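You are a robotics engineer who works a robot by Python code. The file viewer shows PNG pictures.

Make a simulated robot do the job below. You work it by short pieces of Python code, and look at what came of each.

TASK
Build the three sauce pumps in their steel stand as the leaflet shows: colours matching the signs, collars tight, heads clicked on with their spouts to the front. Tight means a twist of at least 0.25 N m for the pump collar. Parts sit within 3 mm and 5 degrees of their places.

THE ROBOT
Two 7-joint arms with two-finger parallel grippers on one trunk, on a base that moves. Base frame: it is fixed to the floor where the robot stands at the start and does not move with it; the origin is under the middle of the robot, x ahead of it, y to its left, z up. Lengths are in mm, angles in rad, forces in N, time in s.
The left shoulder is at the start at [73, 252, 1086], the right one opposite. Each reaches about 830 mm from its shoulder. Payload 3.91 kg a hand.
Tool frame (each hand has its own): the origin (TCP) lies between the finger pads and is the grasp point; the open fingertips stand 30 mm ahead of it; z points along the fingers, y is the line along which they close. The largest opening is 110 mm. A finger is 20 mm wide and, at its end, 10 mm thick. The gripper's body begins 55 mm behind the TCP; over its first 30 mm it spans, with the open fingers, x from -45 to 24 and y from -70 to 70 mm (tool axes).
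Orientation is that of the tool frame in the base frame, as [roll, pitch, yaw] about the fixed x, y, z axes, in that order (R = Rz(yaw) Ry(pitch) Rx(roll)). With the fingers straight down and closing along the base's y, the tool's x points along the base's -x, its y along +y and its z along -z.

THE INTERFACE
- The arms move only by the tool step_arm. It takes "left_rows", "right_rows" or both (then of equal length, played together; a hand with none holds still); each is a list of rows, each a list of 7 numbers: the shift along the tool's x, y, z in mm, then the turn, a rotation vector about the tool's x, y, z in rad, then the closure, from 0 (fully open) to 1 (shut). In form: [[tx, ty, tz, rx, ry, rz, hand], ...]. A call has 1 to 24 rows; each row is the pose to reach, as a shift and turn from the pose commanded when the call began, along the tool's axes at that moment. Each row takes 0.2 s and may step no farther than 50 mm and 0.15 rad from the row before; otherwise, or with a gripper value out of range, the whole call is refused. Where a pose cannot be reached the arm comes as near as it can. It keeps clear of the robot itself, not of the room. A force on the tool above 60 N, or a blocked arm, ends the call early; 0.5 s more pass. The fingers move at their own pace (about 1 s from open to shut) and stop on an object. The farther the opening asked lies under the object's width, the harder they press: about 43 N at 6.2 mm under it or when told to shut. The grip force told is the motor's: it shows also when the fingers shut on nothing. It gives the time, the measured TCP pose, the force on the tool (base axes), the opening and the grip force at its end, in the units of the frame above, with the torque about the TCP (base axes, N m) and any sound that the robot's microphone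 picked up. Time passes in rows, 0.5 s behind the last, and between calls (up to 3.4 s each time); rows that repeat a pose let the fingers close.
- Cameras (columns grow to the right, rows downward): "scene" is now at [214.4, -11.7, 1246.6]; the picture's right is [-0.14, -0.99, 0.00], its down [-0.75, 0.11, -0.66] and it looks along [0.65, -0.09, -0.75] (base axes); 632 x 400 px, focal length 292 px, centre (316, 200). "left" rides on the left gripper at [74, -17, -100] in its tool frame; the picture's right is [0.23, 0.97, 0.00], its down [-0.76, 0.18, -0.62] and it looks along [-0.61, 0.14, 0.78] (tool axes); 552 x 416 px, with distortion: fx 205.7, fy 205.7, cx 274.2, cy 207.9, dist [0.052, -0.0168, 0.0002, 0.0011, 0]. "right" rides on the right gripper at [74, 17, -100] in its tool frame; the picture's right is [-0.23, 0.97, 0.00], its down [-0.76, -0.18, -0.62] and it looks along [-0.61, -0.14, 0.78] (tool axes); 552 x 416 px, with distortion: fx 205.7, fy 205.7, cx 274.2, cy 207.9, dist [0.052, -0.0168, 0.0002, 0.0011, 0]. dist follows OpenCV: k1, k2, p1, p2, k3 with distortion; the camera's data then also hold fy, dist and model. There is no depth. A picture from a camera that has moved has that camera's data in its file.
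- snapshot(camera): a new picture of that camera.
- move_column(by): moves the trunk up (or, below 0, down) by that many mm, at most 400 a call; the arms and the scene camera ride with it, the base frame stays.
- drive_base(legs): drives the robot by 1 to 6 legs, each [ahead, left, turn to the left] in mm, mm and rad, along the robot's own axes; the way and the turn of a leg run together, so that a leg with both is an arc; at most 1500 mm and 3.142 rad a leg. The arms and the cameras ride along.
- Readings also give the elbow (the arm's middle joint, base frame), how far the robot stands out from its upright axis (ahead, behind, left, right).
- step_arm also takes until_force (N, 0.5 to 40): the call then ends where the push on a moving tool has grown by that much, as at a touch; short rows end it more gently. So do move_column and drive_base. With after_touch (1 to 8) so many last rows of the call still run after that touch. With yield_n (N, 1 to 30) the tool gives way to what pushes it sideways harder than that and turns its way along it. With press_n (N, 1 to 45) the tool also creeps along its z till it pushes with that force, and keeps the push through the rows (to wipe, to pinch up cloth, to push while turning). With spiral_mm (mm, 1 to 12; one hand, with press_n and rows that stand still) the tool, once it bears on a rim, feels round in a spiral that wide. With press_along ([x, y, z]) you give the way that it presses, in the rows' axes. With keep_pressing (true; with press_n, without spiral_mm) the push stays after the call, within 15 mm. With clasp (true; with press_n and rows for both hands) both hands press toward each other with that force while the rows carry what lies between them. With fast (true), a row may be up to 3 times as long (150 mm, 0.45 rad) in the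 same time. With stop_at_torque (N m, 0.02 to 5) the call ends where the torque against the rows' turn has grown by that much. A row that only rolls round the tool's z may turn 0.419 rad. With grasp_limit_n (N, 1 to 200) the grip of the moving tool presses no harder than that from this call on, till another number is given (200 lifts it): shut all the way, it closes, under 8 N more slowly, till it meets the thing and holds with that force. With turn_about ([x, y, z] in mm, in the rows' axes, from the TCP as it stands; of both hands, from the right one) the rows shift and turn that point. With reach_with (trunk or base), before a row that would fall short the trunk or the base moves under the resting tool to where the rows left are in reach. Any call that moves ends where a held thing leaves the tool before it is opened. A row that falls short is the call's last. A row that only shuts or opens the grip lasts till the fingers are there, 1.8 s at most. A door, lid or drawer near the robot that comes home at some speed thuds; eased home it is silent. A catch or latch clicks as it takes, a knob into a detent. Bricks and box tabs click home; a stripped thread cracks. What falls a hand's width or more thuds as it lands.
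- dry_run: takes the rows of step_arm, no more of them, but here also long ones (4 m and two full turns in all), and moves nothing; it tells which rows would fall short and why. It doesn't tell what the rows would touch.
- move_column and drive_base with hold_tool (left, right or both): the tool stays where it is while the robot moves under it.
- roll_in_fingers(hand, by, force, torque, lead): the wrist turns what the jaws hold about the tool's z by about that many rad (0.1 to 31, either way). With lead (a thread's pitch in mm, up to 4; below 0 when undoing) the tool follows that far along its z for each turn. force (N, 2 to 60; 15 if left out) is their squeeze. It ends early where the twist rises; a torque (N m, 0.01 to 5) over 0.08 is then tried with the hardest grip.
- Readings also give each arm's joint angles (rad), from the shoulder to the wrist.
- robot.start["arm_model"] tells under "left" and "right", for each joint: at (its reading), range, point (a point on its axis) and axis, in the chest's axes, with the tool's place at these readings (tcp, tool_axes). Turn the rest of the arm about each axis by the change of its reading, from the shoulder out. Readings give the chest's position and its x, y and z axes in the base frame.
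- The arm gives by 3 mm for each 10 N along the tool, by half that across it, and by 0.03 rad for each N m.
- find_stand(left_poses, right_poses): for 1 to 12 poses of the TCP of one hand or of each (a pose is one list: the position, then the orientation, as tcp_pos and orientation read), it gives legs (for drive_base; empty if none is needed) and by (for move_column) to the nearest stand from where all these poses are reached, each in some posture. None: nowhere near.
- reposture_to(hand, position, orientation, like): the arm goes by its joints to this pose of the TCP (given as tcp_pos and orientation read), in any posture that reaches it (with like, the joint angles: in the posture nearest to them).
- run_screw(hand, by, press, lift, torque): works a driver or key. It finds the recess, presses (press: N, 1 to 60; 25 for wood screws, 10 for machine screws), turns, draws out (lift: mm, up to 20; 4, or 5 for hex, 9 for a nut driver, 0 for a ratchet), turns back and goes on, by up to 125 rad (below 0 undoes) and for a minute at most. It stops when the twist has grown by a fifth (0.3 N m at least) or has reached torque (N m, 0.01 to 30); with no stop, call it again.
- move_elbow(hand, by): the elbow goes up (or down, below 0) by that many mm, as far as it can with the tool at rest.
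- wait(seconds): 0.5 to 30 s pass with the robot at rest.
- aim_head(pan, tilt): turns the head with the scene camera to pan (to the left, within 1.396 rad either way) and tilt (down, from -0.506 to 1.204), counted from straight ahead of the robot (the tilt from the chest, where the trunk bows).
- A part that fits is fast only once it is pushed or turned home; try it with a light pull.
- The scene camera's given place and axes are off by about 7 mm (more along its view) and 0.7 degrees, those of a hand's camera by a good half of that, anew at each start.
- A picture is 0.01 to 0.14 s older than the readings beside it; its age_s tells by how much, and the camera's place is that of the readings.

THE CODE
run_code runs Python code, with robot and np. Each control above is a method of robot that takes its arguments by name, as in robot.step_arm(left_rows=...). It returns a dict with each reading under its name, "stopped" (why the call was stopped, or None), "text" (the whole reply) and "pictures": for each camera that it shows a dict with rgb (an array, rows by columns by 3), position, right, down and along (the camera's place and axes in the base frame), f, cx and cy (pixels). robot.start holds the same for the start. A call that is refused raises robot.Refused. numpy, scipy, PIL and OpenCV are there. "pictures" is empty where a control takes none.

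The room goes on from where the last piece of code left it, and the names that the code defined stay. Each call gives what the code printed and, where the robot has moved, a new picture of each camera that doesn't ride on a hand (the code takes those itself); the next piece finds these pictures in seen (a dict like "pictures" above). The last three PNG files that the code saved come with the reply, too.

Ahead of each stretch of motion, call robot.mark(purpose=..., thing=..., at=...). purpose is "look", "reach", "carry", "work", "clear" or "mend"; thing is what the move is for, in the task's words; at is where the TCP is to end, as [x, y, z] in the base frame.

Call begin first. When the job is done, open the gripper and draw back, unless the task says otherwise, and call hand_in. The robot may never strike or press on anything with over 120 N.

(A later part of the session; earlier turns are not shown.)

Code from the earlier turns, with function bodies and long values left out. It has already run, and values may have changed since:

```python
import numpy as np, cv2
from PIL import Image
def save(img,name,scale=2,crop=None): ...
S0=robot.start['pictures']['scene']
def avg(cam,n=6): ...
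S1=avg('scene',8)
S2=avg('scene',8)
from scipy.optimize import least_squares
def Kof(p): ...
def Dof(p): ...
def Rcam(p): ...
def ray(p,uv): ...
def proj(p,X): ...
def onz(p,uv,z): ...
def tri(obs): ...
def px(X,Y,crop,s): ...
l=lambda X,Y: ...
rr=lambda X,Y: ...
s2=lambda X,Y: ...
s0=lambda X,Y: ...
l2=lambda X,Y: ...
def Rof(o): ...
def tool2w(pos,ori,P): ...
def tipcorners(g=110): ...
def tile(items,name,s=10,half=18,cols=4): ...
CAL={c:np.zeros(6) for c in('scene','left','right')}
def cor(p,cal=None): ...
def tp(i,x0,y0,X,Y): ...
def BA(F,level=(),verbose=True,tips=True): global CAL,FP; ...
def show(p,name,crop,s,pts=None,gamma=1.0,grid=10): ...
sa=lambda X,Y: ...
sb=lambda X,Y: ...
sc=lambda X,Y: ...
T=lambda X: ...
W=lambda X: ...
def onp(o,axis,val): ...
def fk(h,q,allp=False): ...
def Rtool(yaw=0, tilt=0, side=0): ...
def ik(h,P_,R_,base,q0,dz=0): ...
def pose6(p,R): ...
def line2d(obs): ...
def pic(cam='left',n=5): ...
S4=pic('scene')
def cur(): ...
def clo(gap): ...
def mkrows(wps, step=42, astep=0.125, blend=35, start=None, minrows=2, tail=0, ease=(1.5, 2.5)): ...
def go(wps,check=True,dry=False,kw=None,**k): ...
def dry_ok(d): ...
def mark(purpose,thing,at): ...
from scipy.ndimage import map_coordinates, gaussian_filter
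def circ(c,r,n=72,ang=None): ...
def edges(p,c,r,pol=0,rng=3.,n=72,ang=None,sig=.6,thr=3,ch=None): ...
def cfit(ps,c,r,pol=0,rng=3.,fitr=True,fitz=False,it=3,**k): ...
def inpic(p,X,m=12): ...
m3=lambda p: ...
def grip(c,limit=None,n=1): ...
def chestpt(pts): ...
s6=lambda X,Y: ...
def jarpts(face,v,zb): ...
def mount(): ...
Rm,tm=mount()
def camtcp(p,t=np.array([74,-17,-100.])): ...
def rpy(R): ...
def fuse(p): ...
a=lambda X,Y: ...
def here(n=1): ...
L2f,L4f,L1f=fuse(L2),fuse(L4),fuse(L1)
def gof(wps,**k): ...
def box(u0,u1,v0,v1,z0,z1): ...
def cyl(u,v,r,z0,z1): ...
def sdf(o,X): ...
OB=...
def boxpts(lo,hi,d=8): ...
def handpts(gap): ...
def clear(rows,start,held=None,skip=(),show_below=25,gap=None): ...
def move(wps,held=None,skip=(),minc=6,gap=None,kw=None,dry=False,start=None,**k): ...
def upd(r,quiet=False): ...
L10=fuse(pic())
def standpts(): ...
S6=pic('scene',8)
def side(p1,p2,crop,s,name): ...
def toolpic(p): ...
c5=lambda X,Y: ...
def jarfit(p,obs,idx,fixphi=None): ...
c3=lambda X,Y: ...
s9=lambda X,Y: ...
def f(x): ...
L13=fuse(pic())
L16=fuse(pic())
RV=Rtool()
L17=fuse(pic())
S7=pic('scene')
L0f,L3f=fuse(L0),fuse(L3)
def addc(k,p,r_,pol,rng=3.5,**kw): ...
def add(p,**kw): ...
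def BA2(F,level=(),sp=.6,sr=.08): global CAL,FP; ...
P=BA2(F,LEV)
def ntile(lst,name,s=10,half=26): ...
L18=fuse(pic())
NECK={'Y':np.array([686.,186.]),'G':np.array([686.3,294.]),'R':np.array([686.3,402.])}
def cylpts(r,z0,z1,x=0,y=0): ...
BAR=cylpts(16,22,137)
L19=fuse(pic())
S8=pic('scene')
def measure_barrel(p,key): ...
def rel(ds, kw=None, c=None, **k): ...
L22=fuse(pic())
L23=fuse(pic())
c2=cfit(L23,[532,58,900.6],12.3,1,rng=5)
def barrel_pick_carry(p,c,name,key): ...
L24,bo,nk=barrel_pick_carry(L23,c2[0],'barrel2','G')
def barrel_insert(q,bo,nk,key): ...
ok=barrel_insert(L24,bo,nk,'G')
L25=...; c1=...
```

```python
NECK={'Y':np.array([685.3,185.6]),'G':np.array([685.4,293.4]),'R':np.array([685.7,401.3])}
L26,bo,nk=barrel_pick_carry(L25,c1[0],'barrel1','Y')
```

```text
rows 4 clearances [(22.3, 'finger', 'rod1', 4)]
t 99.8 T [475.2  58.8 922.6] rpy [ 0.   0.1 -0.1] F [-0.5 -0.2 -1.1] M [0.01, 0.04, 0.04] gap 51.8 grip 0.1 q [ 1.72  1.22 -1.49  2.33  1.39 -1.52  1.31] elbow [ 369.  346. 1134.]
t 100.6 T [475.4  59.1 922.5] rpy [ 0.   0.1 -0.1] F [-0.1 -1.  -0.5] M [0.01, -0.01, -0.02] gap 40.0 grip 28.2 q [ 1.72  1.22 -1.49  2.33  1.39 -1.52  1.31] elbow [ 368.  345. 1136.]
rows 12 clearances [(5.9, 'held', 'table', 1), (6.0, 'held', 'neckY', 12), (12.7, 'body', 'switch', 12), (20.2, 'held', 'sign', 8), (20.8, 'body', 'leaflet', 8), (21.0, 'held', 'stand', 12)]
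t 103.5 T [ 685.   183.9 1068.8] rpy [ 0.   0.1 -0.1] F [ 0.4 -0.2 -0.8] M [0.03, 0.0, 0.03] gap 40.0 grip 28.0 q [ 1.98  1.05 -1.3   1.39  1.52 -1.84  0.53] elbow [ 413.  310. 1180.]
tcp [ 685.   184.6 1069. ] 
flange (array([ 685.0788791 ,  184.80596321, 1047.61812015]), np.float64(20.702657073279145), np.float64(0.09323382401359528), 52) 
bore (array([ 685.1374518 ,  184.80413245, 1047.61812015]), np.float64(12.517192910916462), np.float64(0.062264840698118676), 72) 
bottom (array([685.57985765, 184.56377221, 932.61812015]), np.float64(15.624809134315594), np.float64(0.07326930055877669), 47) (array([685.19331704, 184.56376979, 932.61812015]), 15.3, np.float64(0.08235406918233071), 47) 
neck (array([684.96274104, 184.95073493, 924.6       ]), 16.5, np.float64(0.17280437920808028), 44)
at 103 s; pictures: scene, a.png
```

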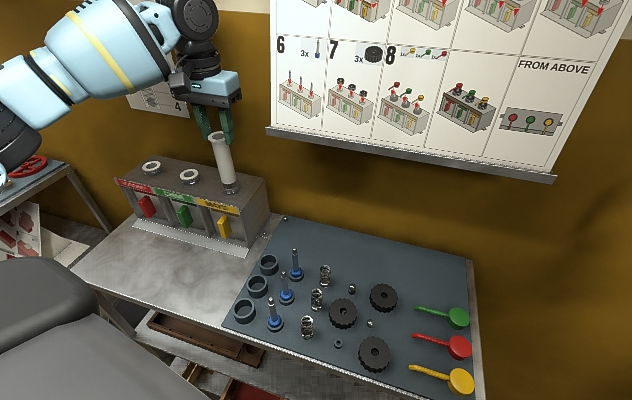

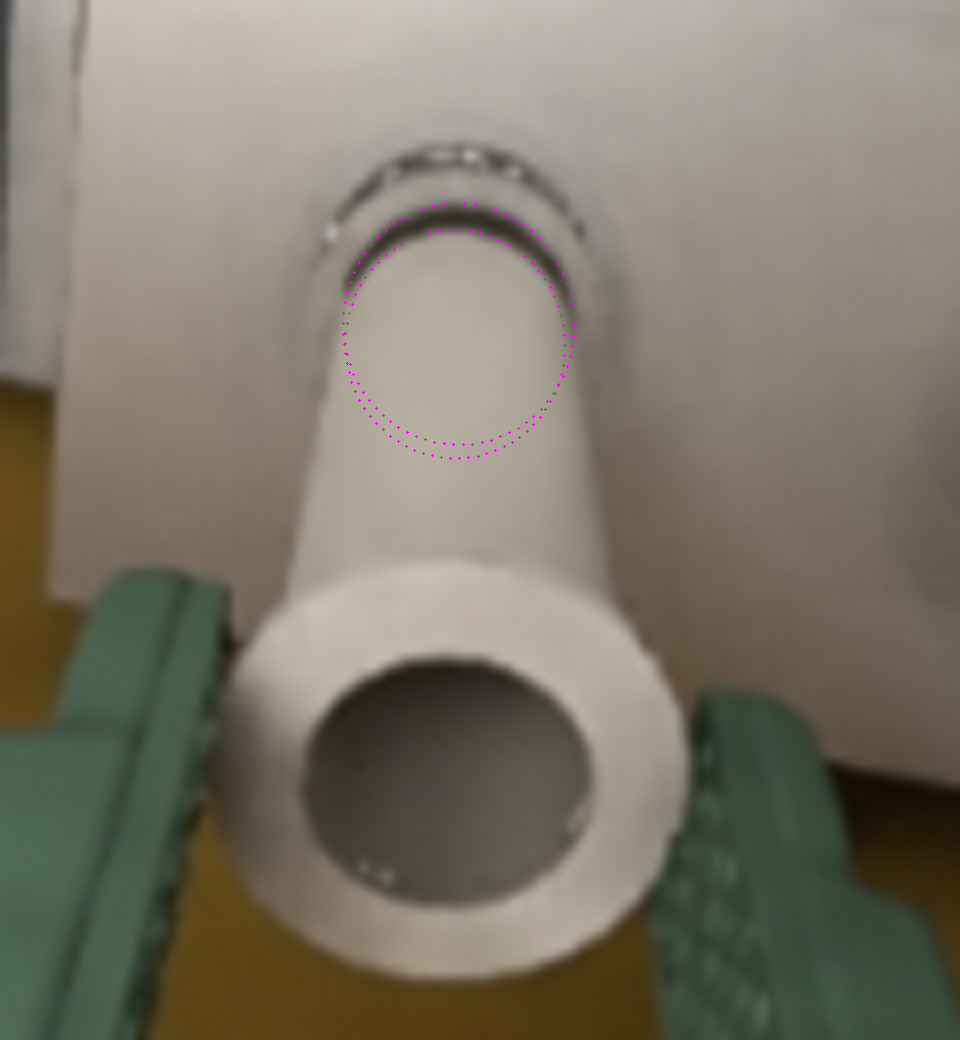

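```python
S9=pic('scene',6); S9['tcp']=L26['tcp']; S9['R']=L26['R']
ok=barrel_insert(L26,bo,nk,'Y')
S10=pic('scene',6); t_=here(); S10['tcp'],S10['R']=t_
for p,q in[(S7,L17),(S8,L19),(S4,L1f),(S0,L0f),(S1,L0f),(S2,L0f)]: p['tcp']=q['tcp']; p['R']=q['R']
def boxedges(lo,hi,n=14):
    X=[]
    for ax in range(3):
        o=[i for i in range(3) if i!=ax]
        for a in(lo[o[0]],hi[o[0]]):
            for b in(lo[o[1]],hi[o[1]]):
                for t in np.linspace(lo[ax],hi[ax],n):
                    x=np.zeros(3); x[ax]=t; x[o[0]]=a; x[o[1]]=b; X.append(x)
    return np.array(X)
HB=boxedges([-45,-62,-85],[24,62,-55]); HC=boxedges([-16,-16,-26],[16,16,0],7)@Rm.T+[74,-17,-100]
def hshow(p,name,crop,s): show(p,name,crop,s,pts=np.r_[HB,HC]@p['R'].T+p['tcp'],gamma=.7)
hshow(S10,'a.png',(160,70,280,190),10)
hshow(S1,'c.png',(70,130,300,400),4)
```

```text
t 105.0 T [ 687.   184.4 1049.4] rpy [ 0.   0.1 -0.1] F [-0.3 -0.  -0.5] M [-0.03, -0.02, 0.0] gap 40.0 grip 28.3 q [ 1.94  1.05 -1.3   1.4   1.51 -1.8   0.53] elbow [ 414.  309. 1171.]
t 106.9 T [685.6 185.3 957.6] rpy [ 0.   0.1 -0.1] F [-0.2 -0.  -0.9] M [-0.01, 0.01, -0.02] gap 40.0 grip 27.0 q [ 1.81  1.08 -1.38  1.42  1.48 -1.6   0.53] elbow [ 407.  318. 1141.]
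t 107.4 T [685.6 185.4 957.5] rpy [ 0.   0.1 -0.1] F [-0.1  0.2  0.1] M [0.03, 0.02, 0.0] gap 53.8 grip 0.1 q [ 1.81  1.08 -1.38  1.42  1.48 -1.6   0.53] elbow [ 407.  318. 1141.]
seated (array([685.01799715, 184.07418193, 928.56611076]), 20.5, np.float64(0.08428155296360094), 72)
at 107 s; pictures: scene, b.png, a.png, c.png
```

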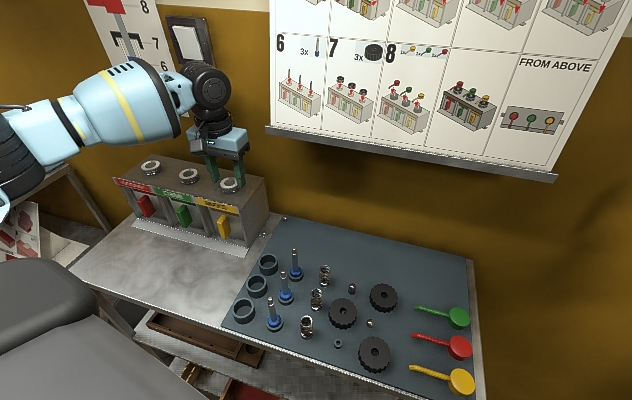

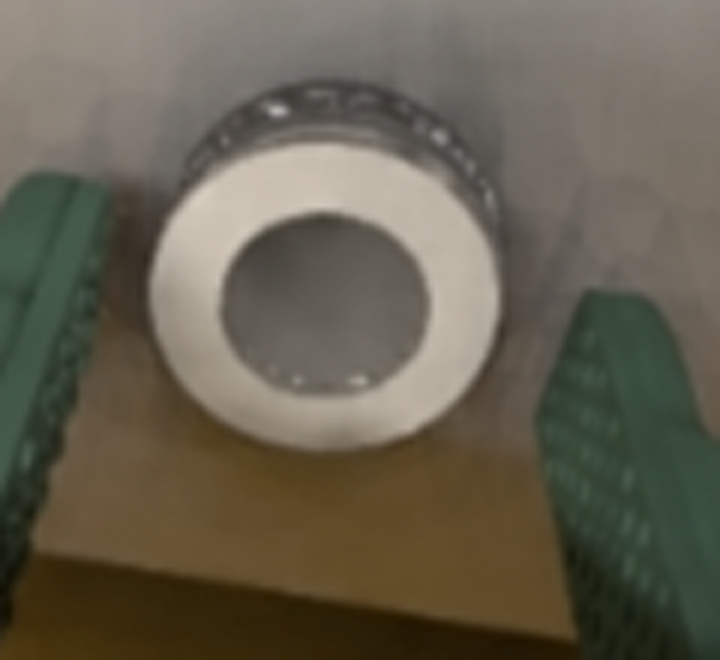

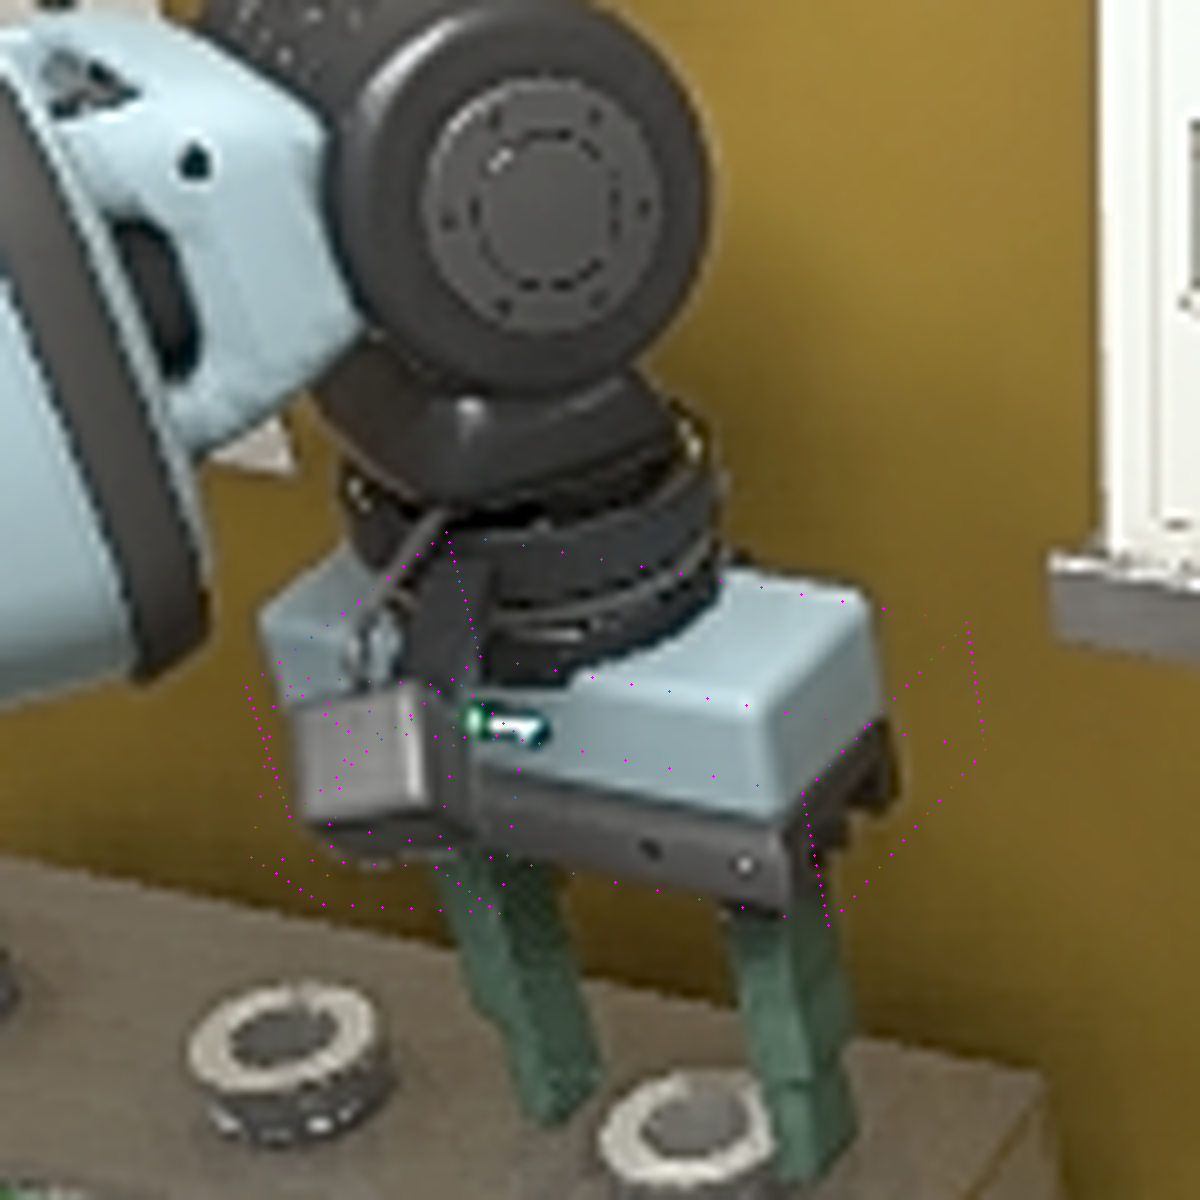

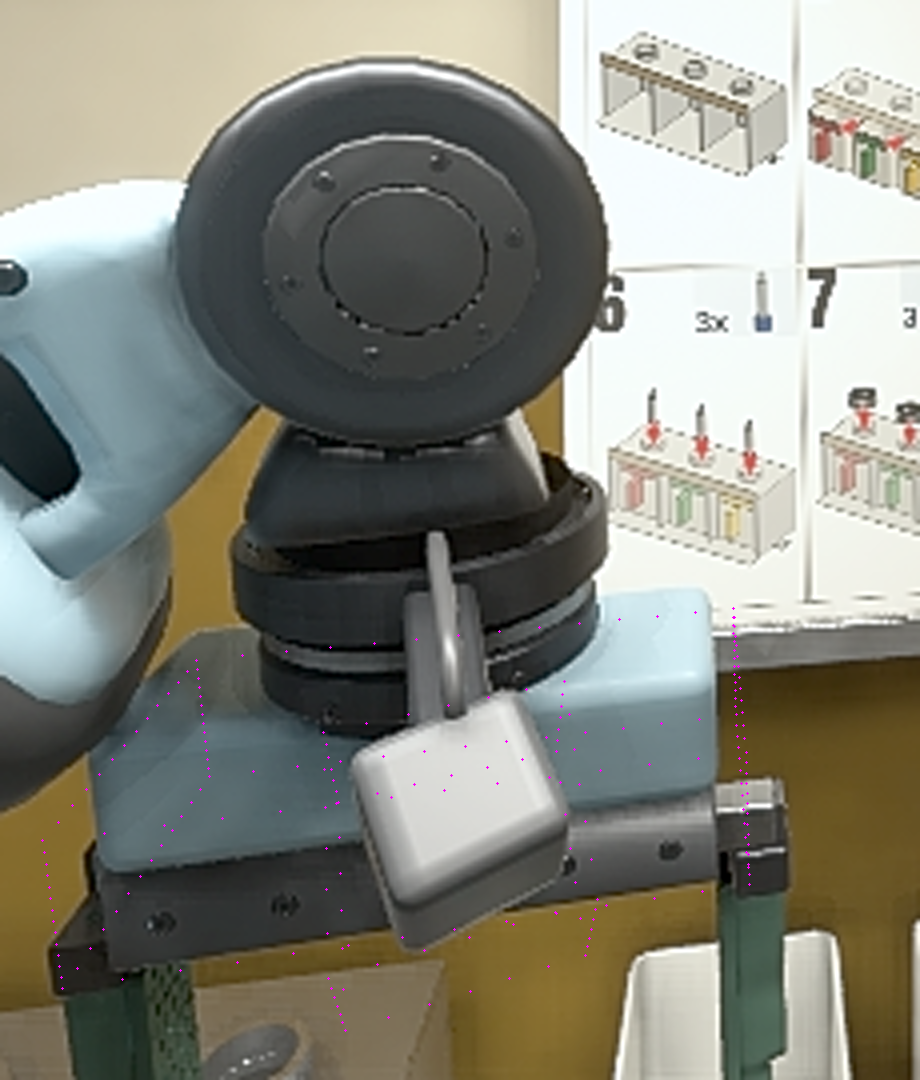

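```python
S6['tcp'],S6['R']=L10['tcp'],L10['R']
HB=np.r_[boxedges([-24,-56,-95],[24,56,-55],18),boxedges([-45,-5,-125],[-24,25,-60],10)]; HC=boxedges([-12,-12,-25],[12,12,-1],7)@Rm.T+[74,-17,-100]+Rm@CAL['left'][:3]*0
hshow(S6,'a.png',(20,205,160,320),10)
hshow(S8,'b.png',(50,20,170,135),10)
hshow(S7,'c.png',(200,120,310,230),10)
```

```text
at 107 s; pictures: a.png, b.png, c.png
```

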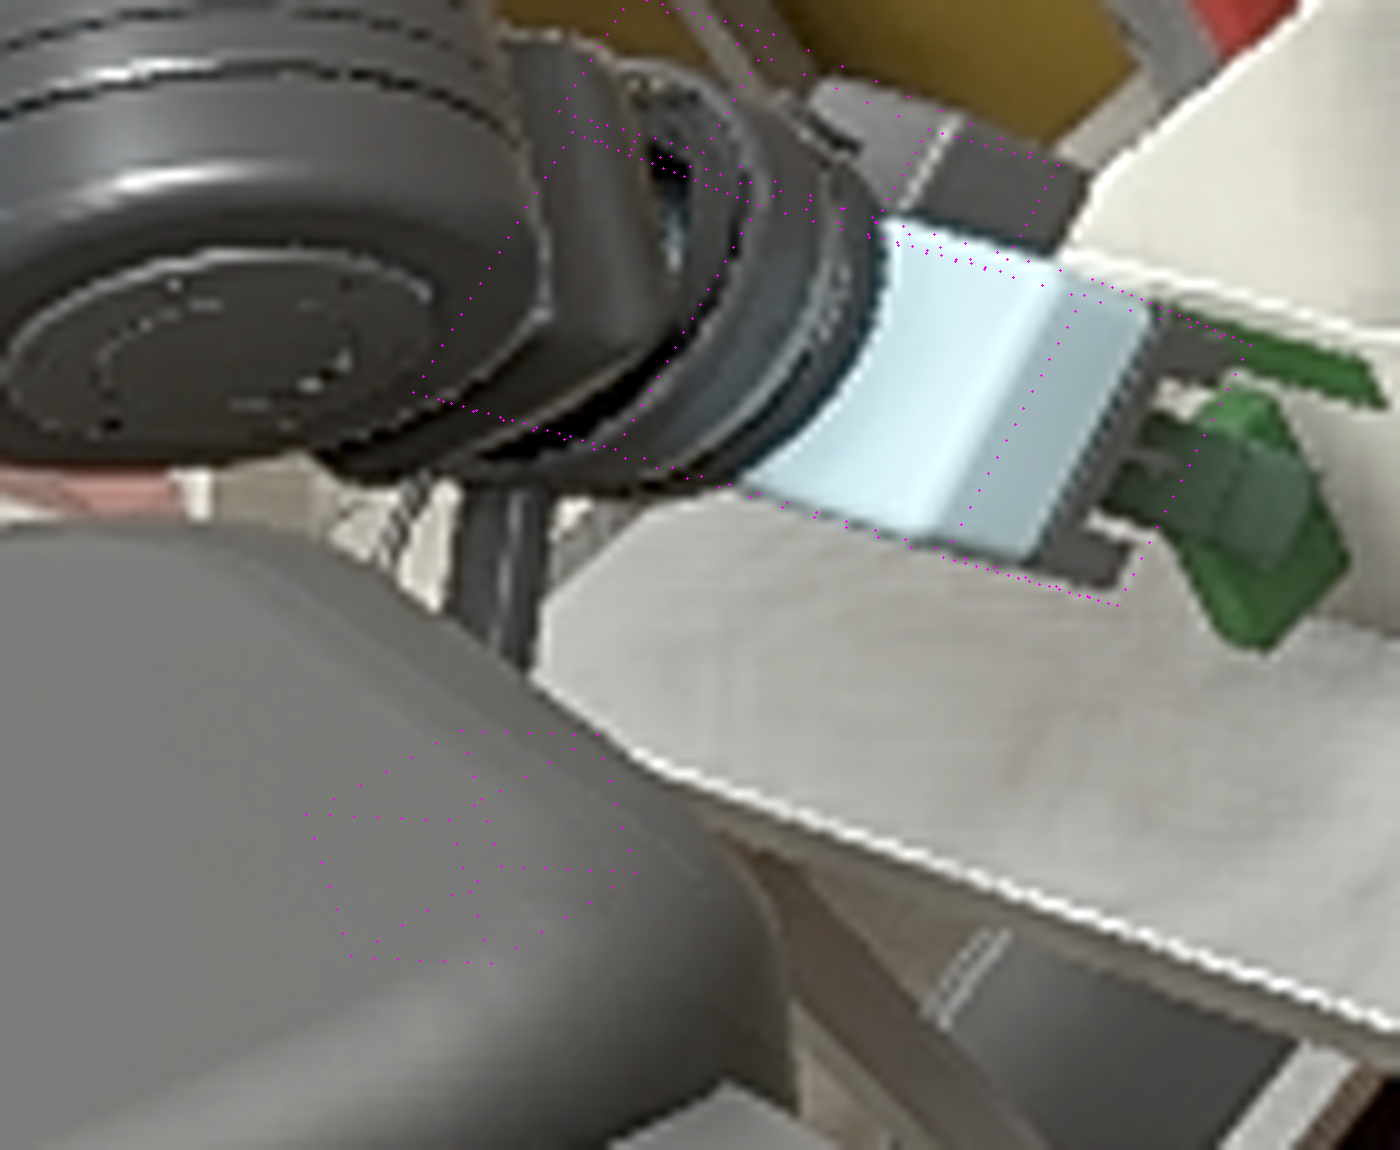

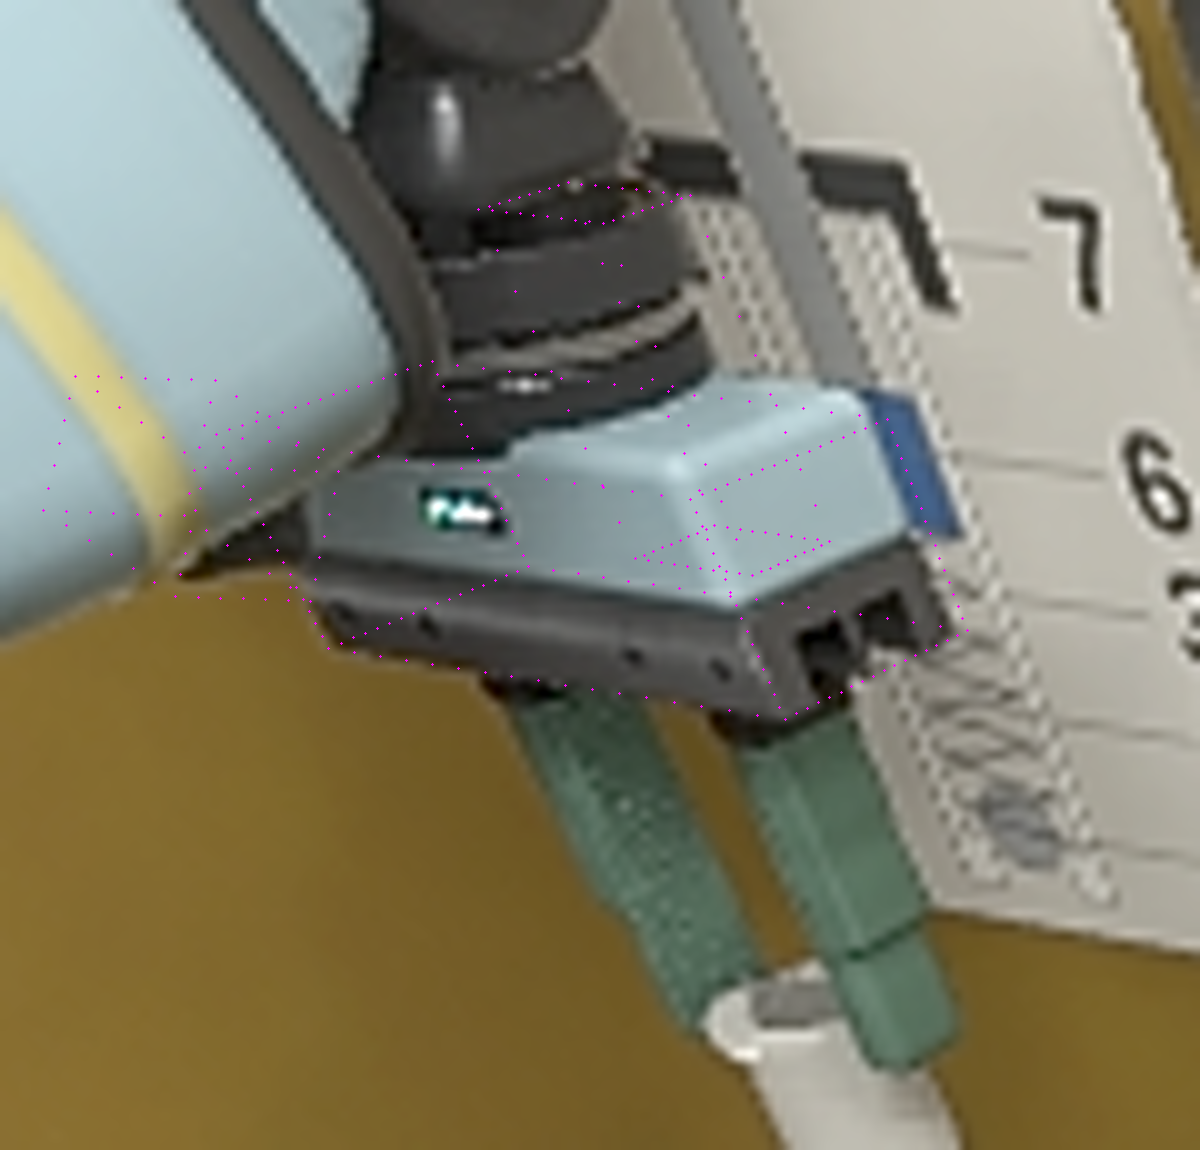

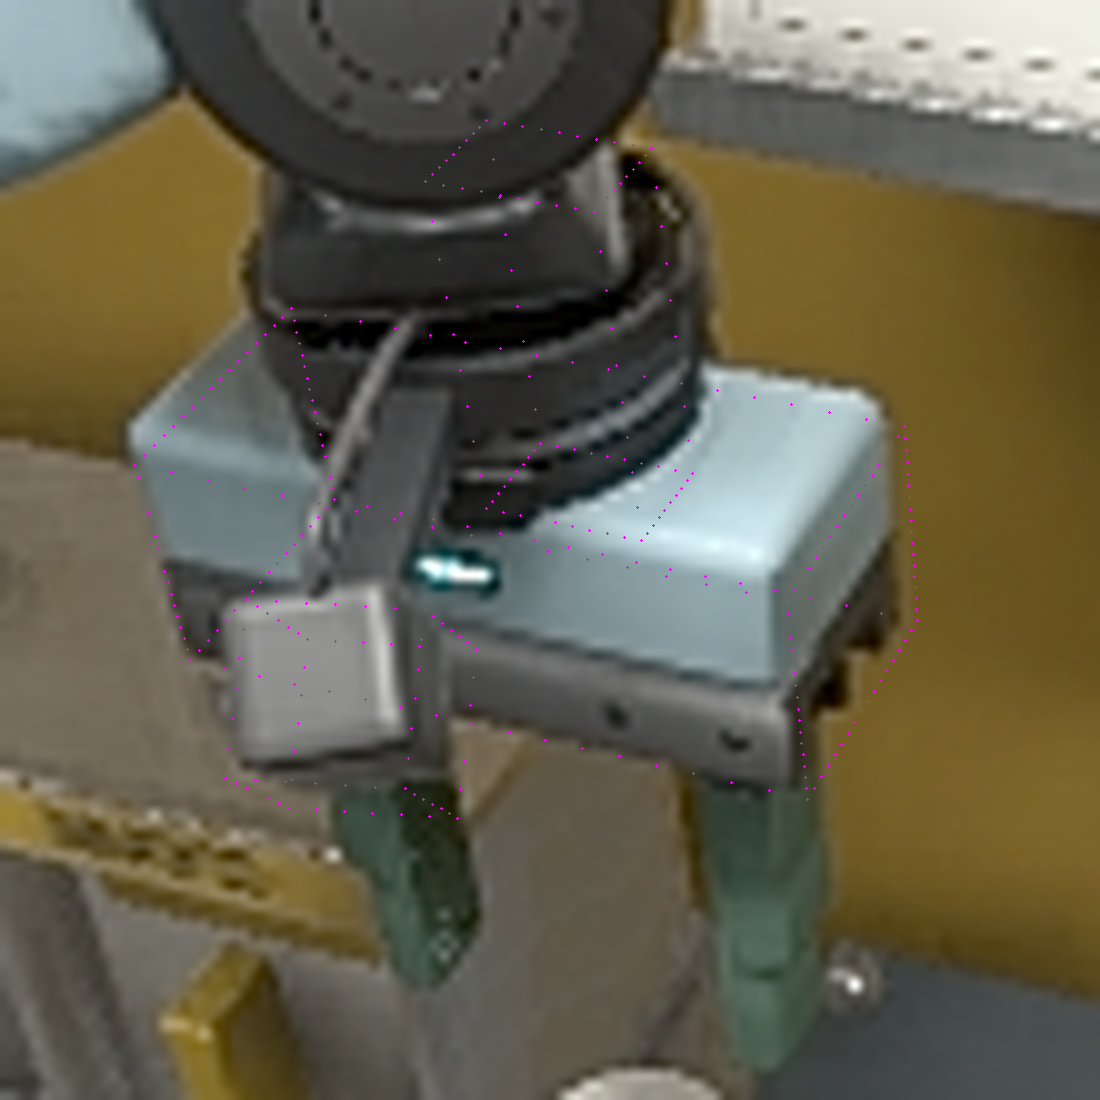

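```python
def sph_outline(q,c,r,a):
    C=W(c); d=C-q['position']; D=np.linalg.norm(d); d/=D; e1=np.cross(d,[0,0,1.]); e1/=np.linalg.norm(e1); e2=np.cross(d,e1)
    rr_=r*np.sqrt(1-(r/D)**2); C2=C-d*r*r/D
    return proj(q,C2+rr_*(np.outer(np.cos(a),e1)+np.outer(np.sin(a),e2)))
def sedges(p,c,r,rng,thr=3):
    q=cor(p); a=np.linspace(0,2*np.pi,48,endpoint=False); U=sph_outline(q,c,r,a); N=sph_outline(q,c,r+.3,a)-U; N/=np.linalg.norm(N,axis=1)[:,None]
    im=p['rgb'].astype(float); im=np.stack([gaussian_filter(im[...,k],.5) for k in range(3)],-1); s=np.arange(-rng-.5,rng+.51,.1); out=[]
    for u,nn,aa in zip(U,N,a):
        pts=u+s[:,None]*nn
        if pts.min()<1 or pts[:,0].max()>im.shape[1]-2: continue
        v=np.stack([map_coordinates(im[...,k],[pts[:,1],pts[:,0]],order=1) for k in range(3)],1); g=np.linalg.norm(v[10:]-v[:-10],axis=1)/1.73; i=np.argmax(g)
        if g[i]>thr and 0<i<len(g)-1: out.append(np.r_[u+s[5:-5][i]*nn,nn,aa])
    return np.array(out)
def sfit(ps,c,r,rng=2.5,fitz=True,fitr=True):
    c=np.array(c,float); ps=ps if isinstance(ps,list) else [ps]
    for j in range(3):
        E=[sedges(p,c,r,rng if j==0 else 1.5) for p in ps]; Q=[cor(p) for p in ps]
        f=lambda x:np.concatenate([((sph_outline(q,[x[0],x[1],x[2] if fitz else c[2]],x[3] if fitr else r,e[:,4])-e[:,:2])*e[:,2:4]).sum(1) for q,e in zip(Q,E) if len(e)])
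        s=least_squares(f,np.r_[c,r],loss='cauchy',f_scale=.35); c=np.array([s.x[0],s.x[1],s.x[2] if fitz else c[2]]); r=s.x[3] if fitr else r
    return c.round(1),round(r,2),round(np.median(np.abs(s.fun)),2),len(s.fun)
b1=sfit([L2f,L3f,L4f,L13,L17,L18,L23,L25],[589,-131.5,802],7); print(b1)
b2=sfit([L1f,L0f,L23,L25],[529,-181.8,793],7); print(b2)
b3=sfit([L13,L16,L17,L18,L23],[742,80.4,792.5],7); print(b3)
def stile(lst,name,s=12,half=18):
    T_=[]
    for p,c,r in lst:
        u=proj(cor(p),W(c))[0]; x0,y0=int(u[0])-half,int(u[1])-half
        im=cv2.copyMakeBorder(p['rgb'],100,100,100,100,cv2.BORDER_CONSTANT)[y0+100:y0+100+2*half,x0+100:x0+100+2*half]
        im=cv2.resize(np.ascontiguousarray((255*(im/255.)**.7).astype(np.uint8)),None,fx=s,fy=s,interpolation=cv2.INTER_CUBIC)
        for q in sph_outline(cor(p),c,r,np.linspace(0,6.28,24)): cv2.circle(im,(int((q[0]-x0+.5)*s),int((q[1]-y0+.5)*s)),1,(255,0,255),-1)
        T_.append(im)
    while len(T_)%3: T_.append(np.zeros_like(T_[0]))
    Image.fromarray(np.vstack([np.hstack(T_[i:i+3]) for i in range(0,len(T_),3)])).save(name)
stile([(L4f,b1[0],b1[1]),(L13,b1[0],b1[1]),(L18,b1[0],b1[1]),(L23,b2[0],b2[1]),(L25,b2[0],b2[1]),(L1f,b2[0],b2[1]),(L13,b3[0],b3[1]),(L16,b3[0],b3[1]),(L18,b3[0],b3[1])],'a.png')
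```

```text
(array([ 589.2, -131.3,  802.2]), np.float64(6.84), np.float64(0.58), 218)
(array([ 530.3, -183.5,  788.9]), np.float64(7.32), np.float64(0.52), 139)
(array([747.8,  81.8, 789.3]), np.float64(4.01), np.float64(0.44), 188)
at 107 s; pictures: a.png
```

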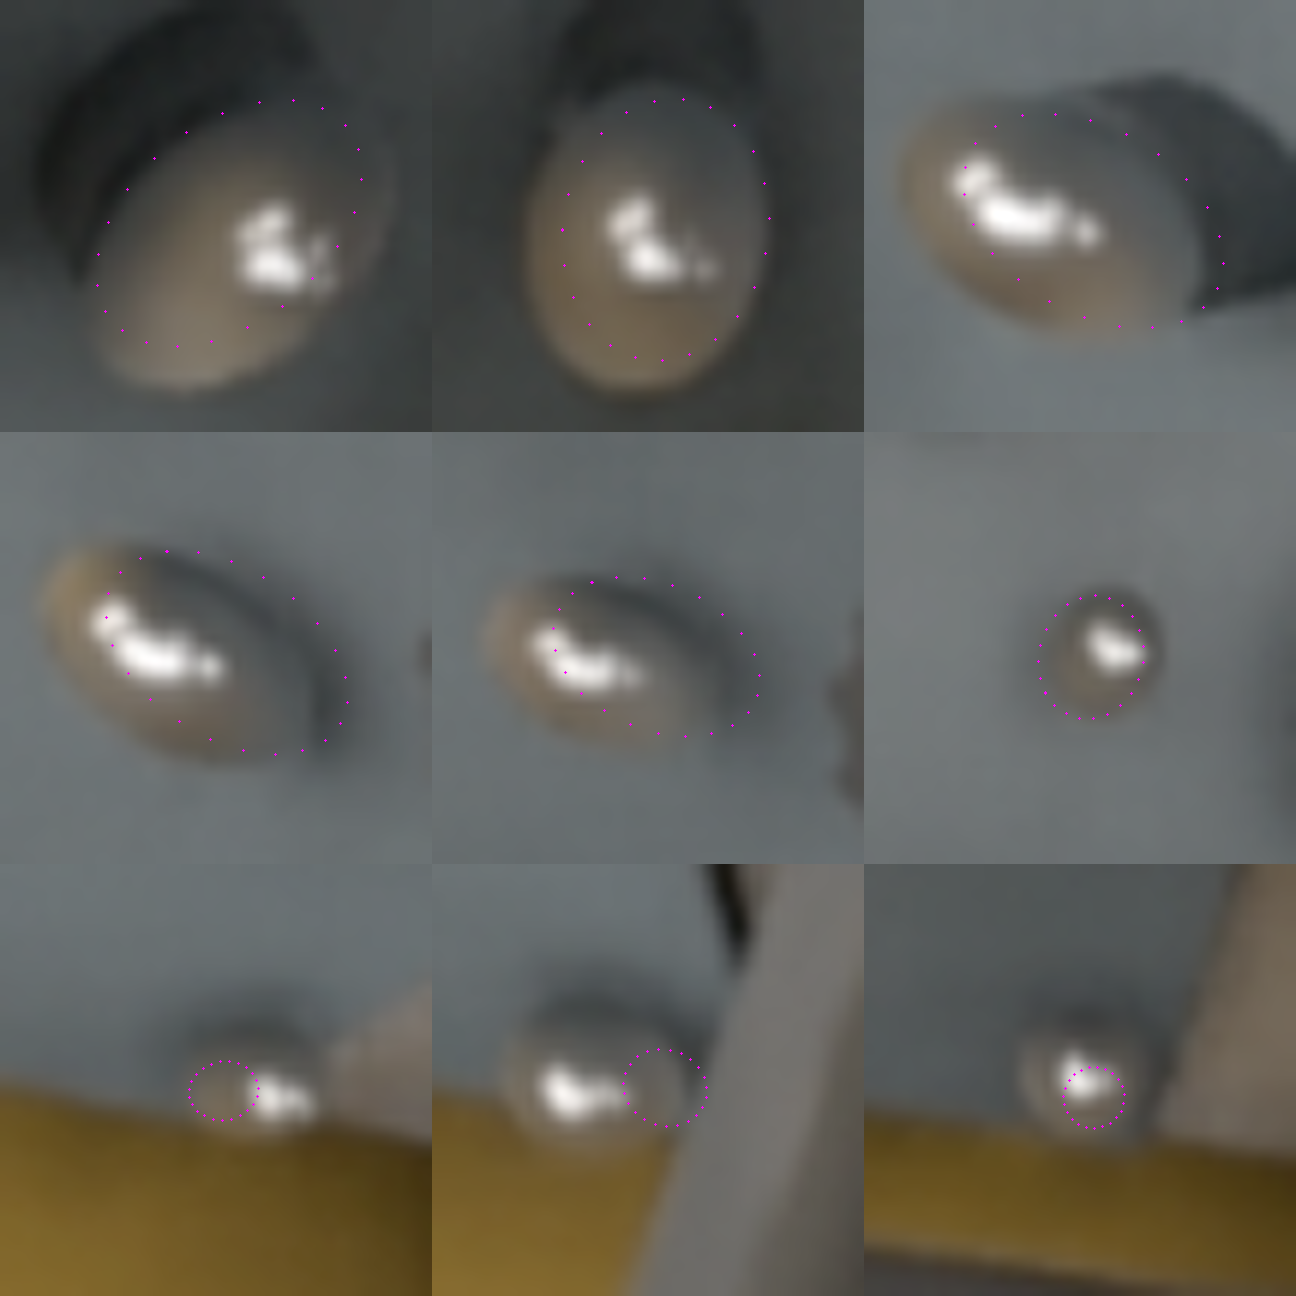

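```python
tl=[(L4f,b1),(L13,b1),(L18,b1),(L23,b2),(L25,b2),(L1f,b2),(L13,b3),(L16,b3),(L18,b3)]
pk=[[(190,392),(100,355),(82,300),(300,340),(370,260),(395,180),(370,120),(290,95),(150,160)],
[(640,392),(525,250),(770,220),(670,78),(560,350),(730,340),(560,140)],
[(897,180),(930,110),(1000,95),(950,280),(1040,335),(1120,345),(1200,270),(1170,170)],
[(38,605),(100,543),(90,700),(220,768),(312,700),(260,605)],
[(483,630),(550,580),(530,705),(640,752),(718,700),(670,620)],
[(1108,586),(1166,650),(1105,722),(1050,655)],
[(185,1080),(250,1030),(325,1090),(260,1140)],[(500,1075),(590,1000),(685,1080),(595,1160)],[(1020,1075),(1090,1015),(1160,1085),(1090,1148)]]
def ballfit(obs,c0,r=None,z=None):
    R_=[ray(cor(p),uv) for p,uv in obs]
    def f(x):
        c=W([x[0],x[1],x[2] if z is None else z]); return [np.linalg.norm(np.cross(c-o,d))-(x[3] if r is None else r) for o,d in R_]
    s=least_squares(f,np.r_[c0,8.]); x=s.x.copy()
    if z is not None: x[2]=z
    if r is not None: x[3]=r
    return x.round(1),np.std(s.fun).round(2)
BO=[[],[],[]]
for i,((p,b),pp) in enumerate(zip(tl,pk)):
    u=proj(cor(p),W(b[0]))[0]; x0,y0=int(u[0])-18,int(u[1])-18
    BO[i//3]+=[(p,(x0+(X-432*(i%3)+.5)/12-.5,y0+(Y-432*(i//3)+.5)/12-.5)) for X,Y in pp]
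for o,c in zip(BO,[[589,-131.5,802],[529,-181.8,793],[742,80.4,792.5]]): print(ballfit(o,c))
print(ballfit(BO[1],[529,-181.8,793],8.5,794),ballfit(BO[2],[742,80,793],8.5,794))
print('collar',cfit([L17,L23,L25],T(P['collar3']),28,0,rng=3,ang=np.r_[-120:10:3]))
```

```text
(array([ 588.9, -132.2,  805. ,    8. ]), np.float64(0.32))
(array([ 529. , -182.1,  796.3,    7.8]), np.float64(0.44))
(array([739.2,  78.9, 795. ,   8.2]), np.float64(0.79))
(array([ 529.7, -183.2,  794. ,    8.5]), np.float64(0.8)) (array([740.1,  79. , 794. ,   8.5]), np.float64(0.89))
collar (array([ 589.33585477, -198.27079292,  808.30151333]), np.float64(26.76866760341841), np.float64(0.3295012671323527), 120)
at 107 s; pictures: none, as the robot has not moved
```

```python
def sphpts(c,r,n=120):
    i=np.arange(n)+.5; z=1-2*i/n; a=i*2.39996; return np.array(c)+r*np.stack([np.sqrt(1-z*z)*np.cos(a),np.sqrt(1-z*z)*np.sin(a),z],1)
BODY=np.r_[boxpts([-24,-56,-101],[24,56,-55]),boxpts([-45,-15,-101],[-24,18,-55]),cylpts(38,-140,-100)]
CAMP=np.r_[boxpts([-13,-13,-27],[13,13,1],6)@Rm.T+[74,-17,-100],boxpts([30,-22,-135],[88,-2,-110],10)]
WR=sphpts([0,0,-190],56)
def handpts(gap):
    g=gap/2+1
    return {'finger':np.r_[boxpts([-10,g,10],[10,g+10,30],5),boxpts([-10,-g-10,10],[10,-g,30],5),boxpts([-10.5,g,-55],[10.5,g+15,10],6),boxpts([-10.5,-g-15,-55],[10.5,-g,10],6)],'body':BODY,'cam':CAMP,'wrist':WR}
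OB['ledge2']=box(690,800,-377,64,1055,1105); OB['ledge3']=box(730,800,-377,64,1030,1105)
OB['mat']=box(440,757,-366,92,770,786)
for i,u in enumerate((475,532,589),1):
    OB[f'cup{i}']=cyl(u,58,22,785,808); OB[f'pcup{i}']=cyl(u,-7,17,785,812); OB[f'head{i}']=cyl(u,-340,20,785,807); OB[f'spout{i}']=box(u-5,u+5,-325,-248,785,803)
    c=T(P[f'collar{i}']); OB[f'collar{i}']=cyl(c[0],c[1],28.5,785,808.5)
OB['handles']=box(612,630,170,415,815,875)
mark('reach','ball',[589,-132,830.5])
move([([683,185,983],RV,None,12),([588,155,980],RV,clo(45),35),([585,-60,945],RV,clo(30),40),([589,-132,868],RV,clo(28))],step=46,minc=0)
L27=fuse(pic()); print(T(L27['tcp']).round(1))
stile([(L27,[588.9,-132,805],8),(L27,[529,-182,795.5],8)],'b.png',half=22)
show(L27,'a.png',(0,0,552,300),2,gamma=.9)
```

```text
rows 12 clearances [(5.2, 'finger', 'neckY', 1), (10.3, 'wrist', 'switch', 1), (10.9, 'finger', 'spring3', 11), (11.4, 'wrist', 'ledge', 10), (19.5, 'wrist', 'leaflet', 6), (19.8, 'finger', 'stand', 1), (22.8, 'finger', 'sign', 3)]
t 110.4 T [ 588.6 -134.2  868.5] rpy [-0.2 -0.2  0.2] F [-0.6 -0.3  1.1] M [0.01, 0.02, 0.01] gap 28.4 grip 0.1 q [ 1.68  0.52 -1.5   1.65  1.31 -1.51  1.33] elbow [ 486.  158. 1081.]
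[ 588.3 -133.   869. ]
at 110 s; pictures: scene, b.png, a.png
```

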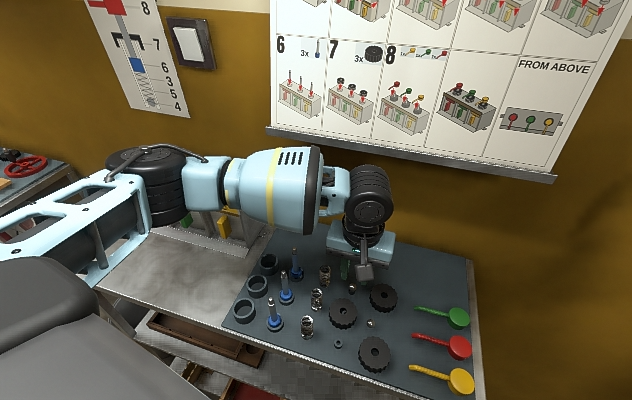

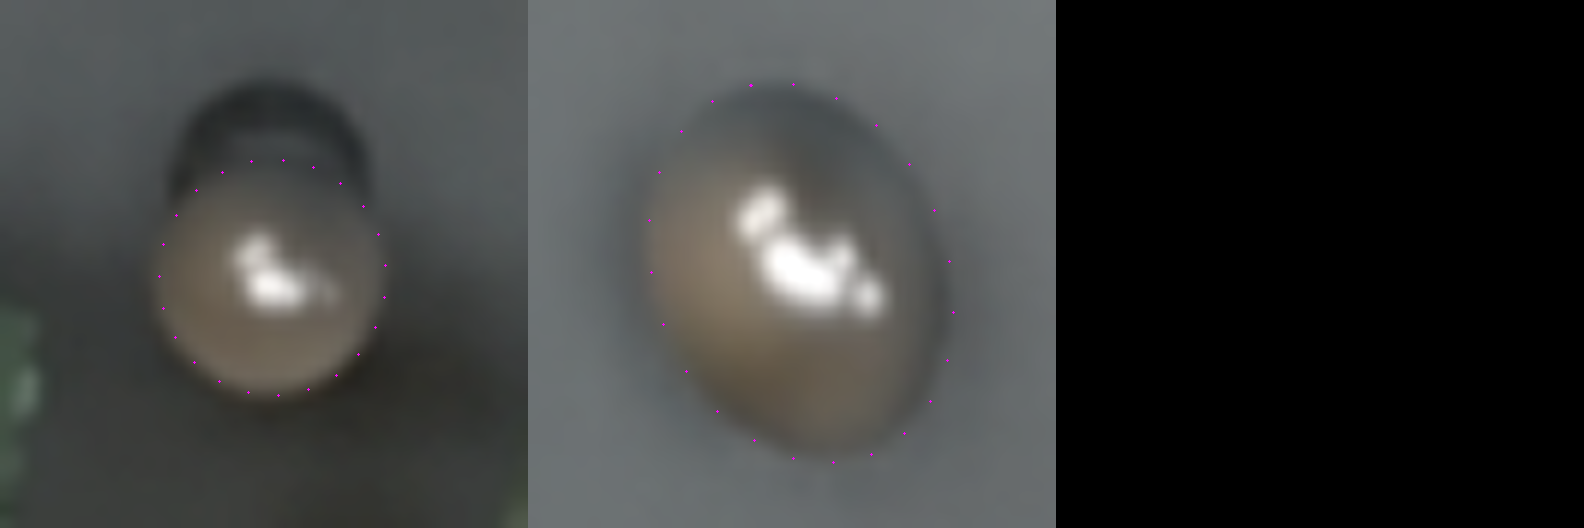

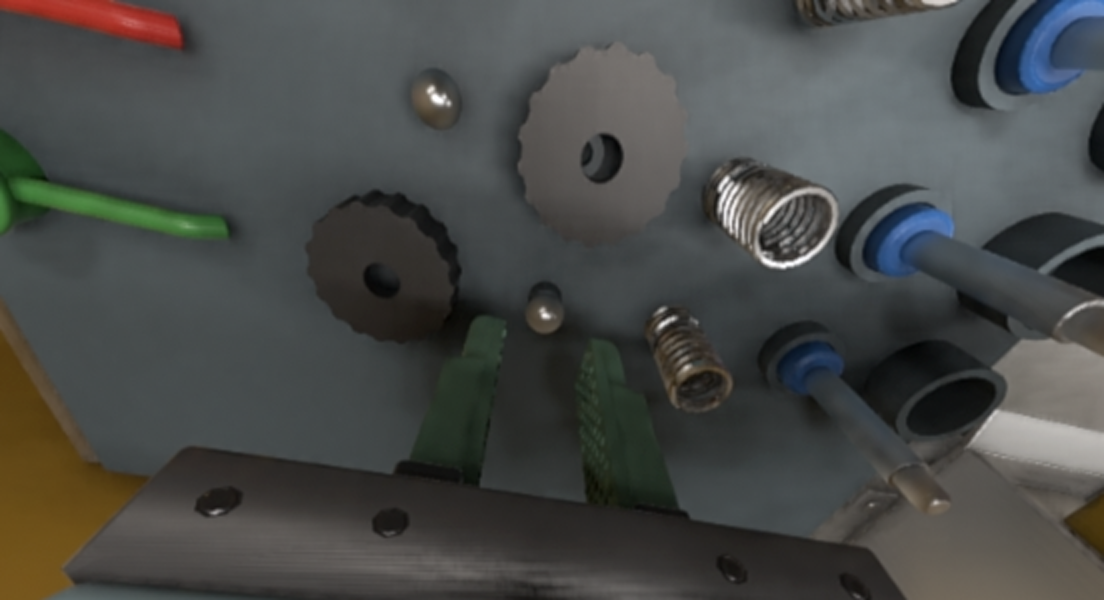

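```python
move([([589,-132.2,830.3],RV,clo(26))],start=(L27['tcp'],L27['R']),step=25,minc=4)
grip(1.0,limit=14)
L28=fuse(pic()); 
BALL=sphpts([0,0,25.3],8,30)
mark('carry','ball',[*NECK['R'],966])
move([([587,-132,880],RV,None,25),([583,-70,945],RV,None,40),([586,150,980],RV,None,40),([670,360,985],RV,None,30),([*NECK['R'],966],RV)],held=BALL,gap=16,step=46,minc=3)
L29=fuse(pic()); t=T(L29['tcp']); print(t.round(1))
bore=cfit(L29,[*NECK['R'],928.3],20.5,0,rng=5,fitr=False,ang=np.r_[110:251:3]); print(bore)
show(L29,'a.png',(215,125,335,235),8,gamma=.9,pts=np.r_[circ(bore[0],12.3),circ(bore[0],20.5)])
stile([(L28,T(L28['tcp'])-[0,0,25.3],8),(L29,t-[0,0,25.3],8)],'b.png',half=22)
```

```text
rows 4 clearances [(12.0, 'finger', 'collar3', 3), (14.3, 'finger', 'mat', 4), (16.4, 'wrist', 'ledge', 1), (18.3, 'finger', 'table', 4), (19.8, 'finger', 'spring3', 2), (20.2, 'finger', 'collar2', 3)]
t 111.7 T [ 590.  -132.1  830.8] rpy [-0.2  0.3 -0.2] F [1.  0.3 0.1] M [-0.03, 0.02, -0.03] gap 26.1 grip 0.1 q [ 1.64  0.5  -1.54  1.59  1.27 -1.44  1.3 ] elbow [ 482.  153. 1070.]
t 113.0 T [ 590.  -132.1  830.9] rpy [-0.2  0.3 -0.2] F [ 0.4 -0.7 -0.5] M [-0.03, 0.0, 0.0] gap 14.7 grip 11.7 q [ 1.64  0.5  -1.54  1.59  1.27 -1.44  1.3 ] elbow [ 482.  149. 1070.]
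rows 16 clearances [(4.0, 'held', 'neckR', 16), (7.0, 'finger', 'neckR', 16), (13.1, 'wrist', 'ledge', 3), (15.1, 'held', 'mat', 1), (17.3, 'finger', 'collar3', 1), (18.1, 'finger', 'mat', 1), (19.1, 'held', 'table', 1)]
t 116.7 T [685.6 401.1 966.1] rpy [-0.   0.1  0.2] F [-0.3 -0.3 -0.9] M [-0.01, 0.01, 0.04] gap 14.7 grip 12.1 q [ 1.78  1.16 -1.29  0.85  1.44 -1.6  -0.12] elbow [ 385.  335. 1151.]
[685.7 401.5 965.9]
(array([685.04680687, 400.51351134, 928.3       ]), 20.5, np.float64(0.16499746246817582), 47)
at 117 s; pictures: scene, a.png, b.png
```

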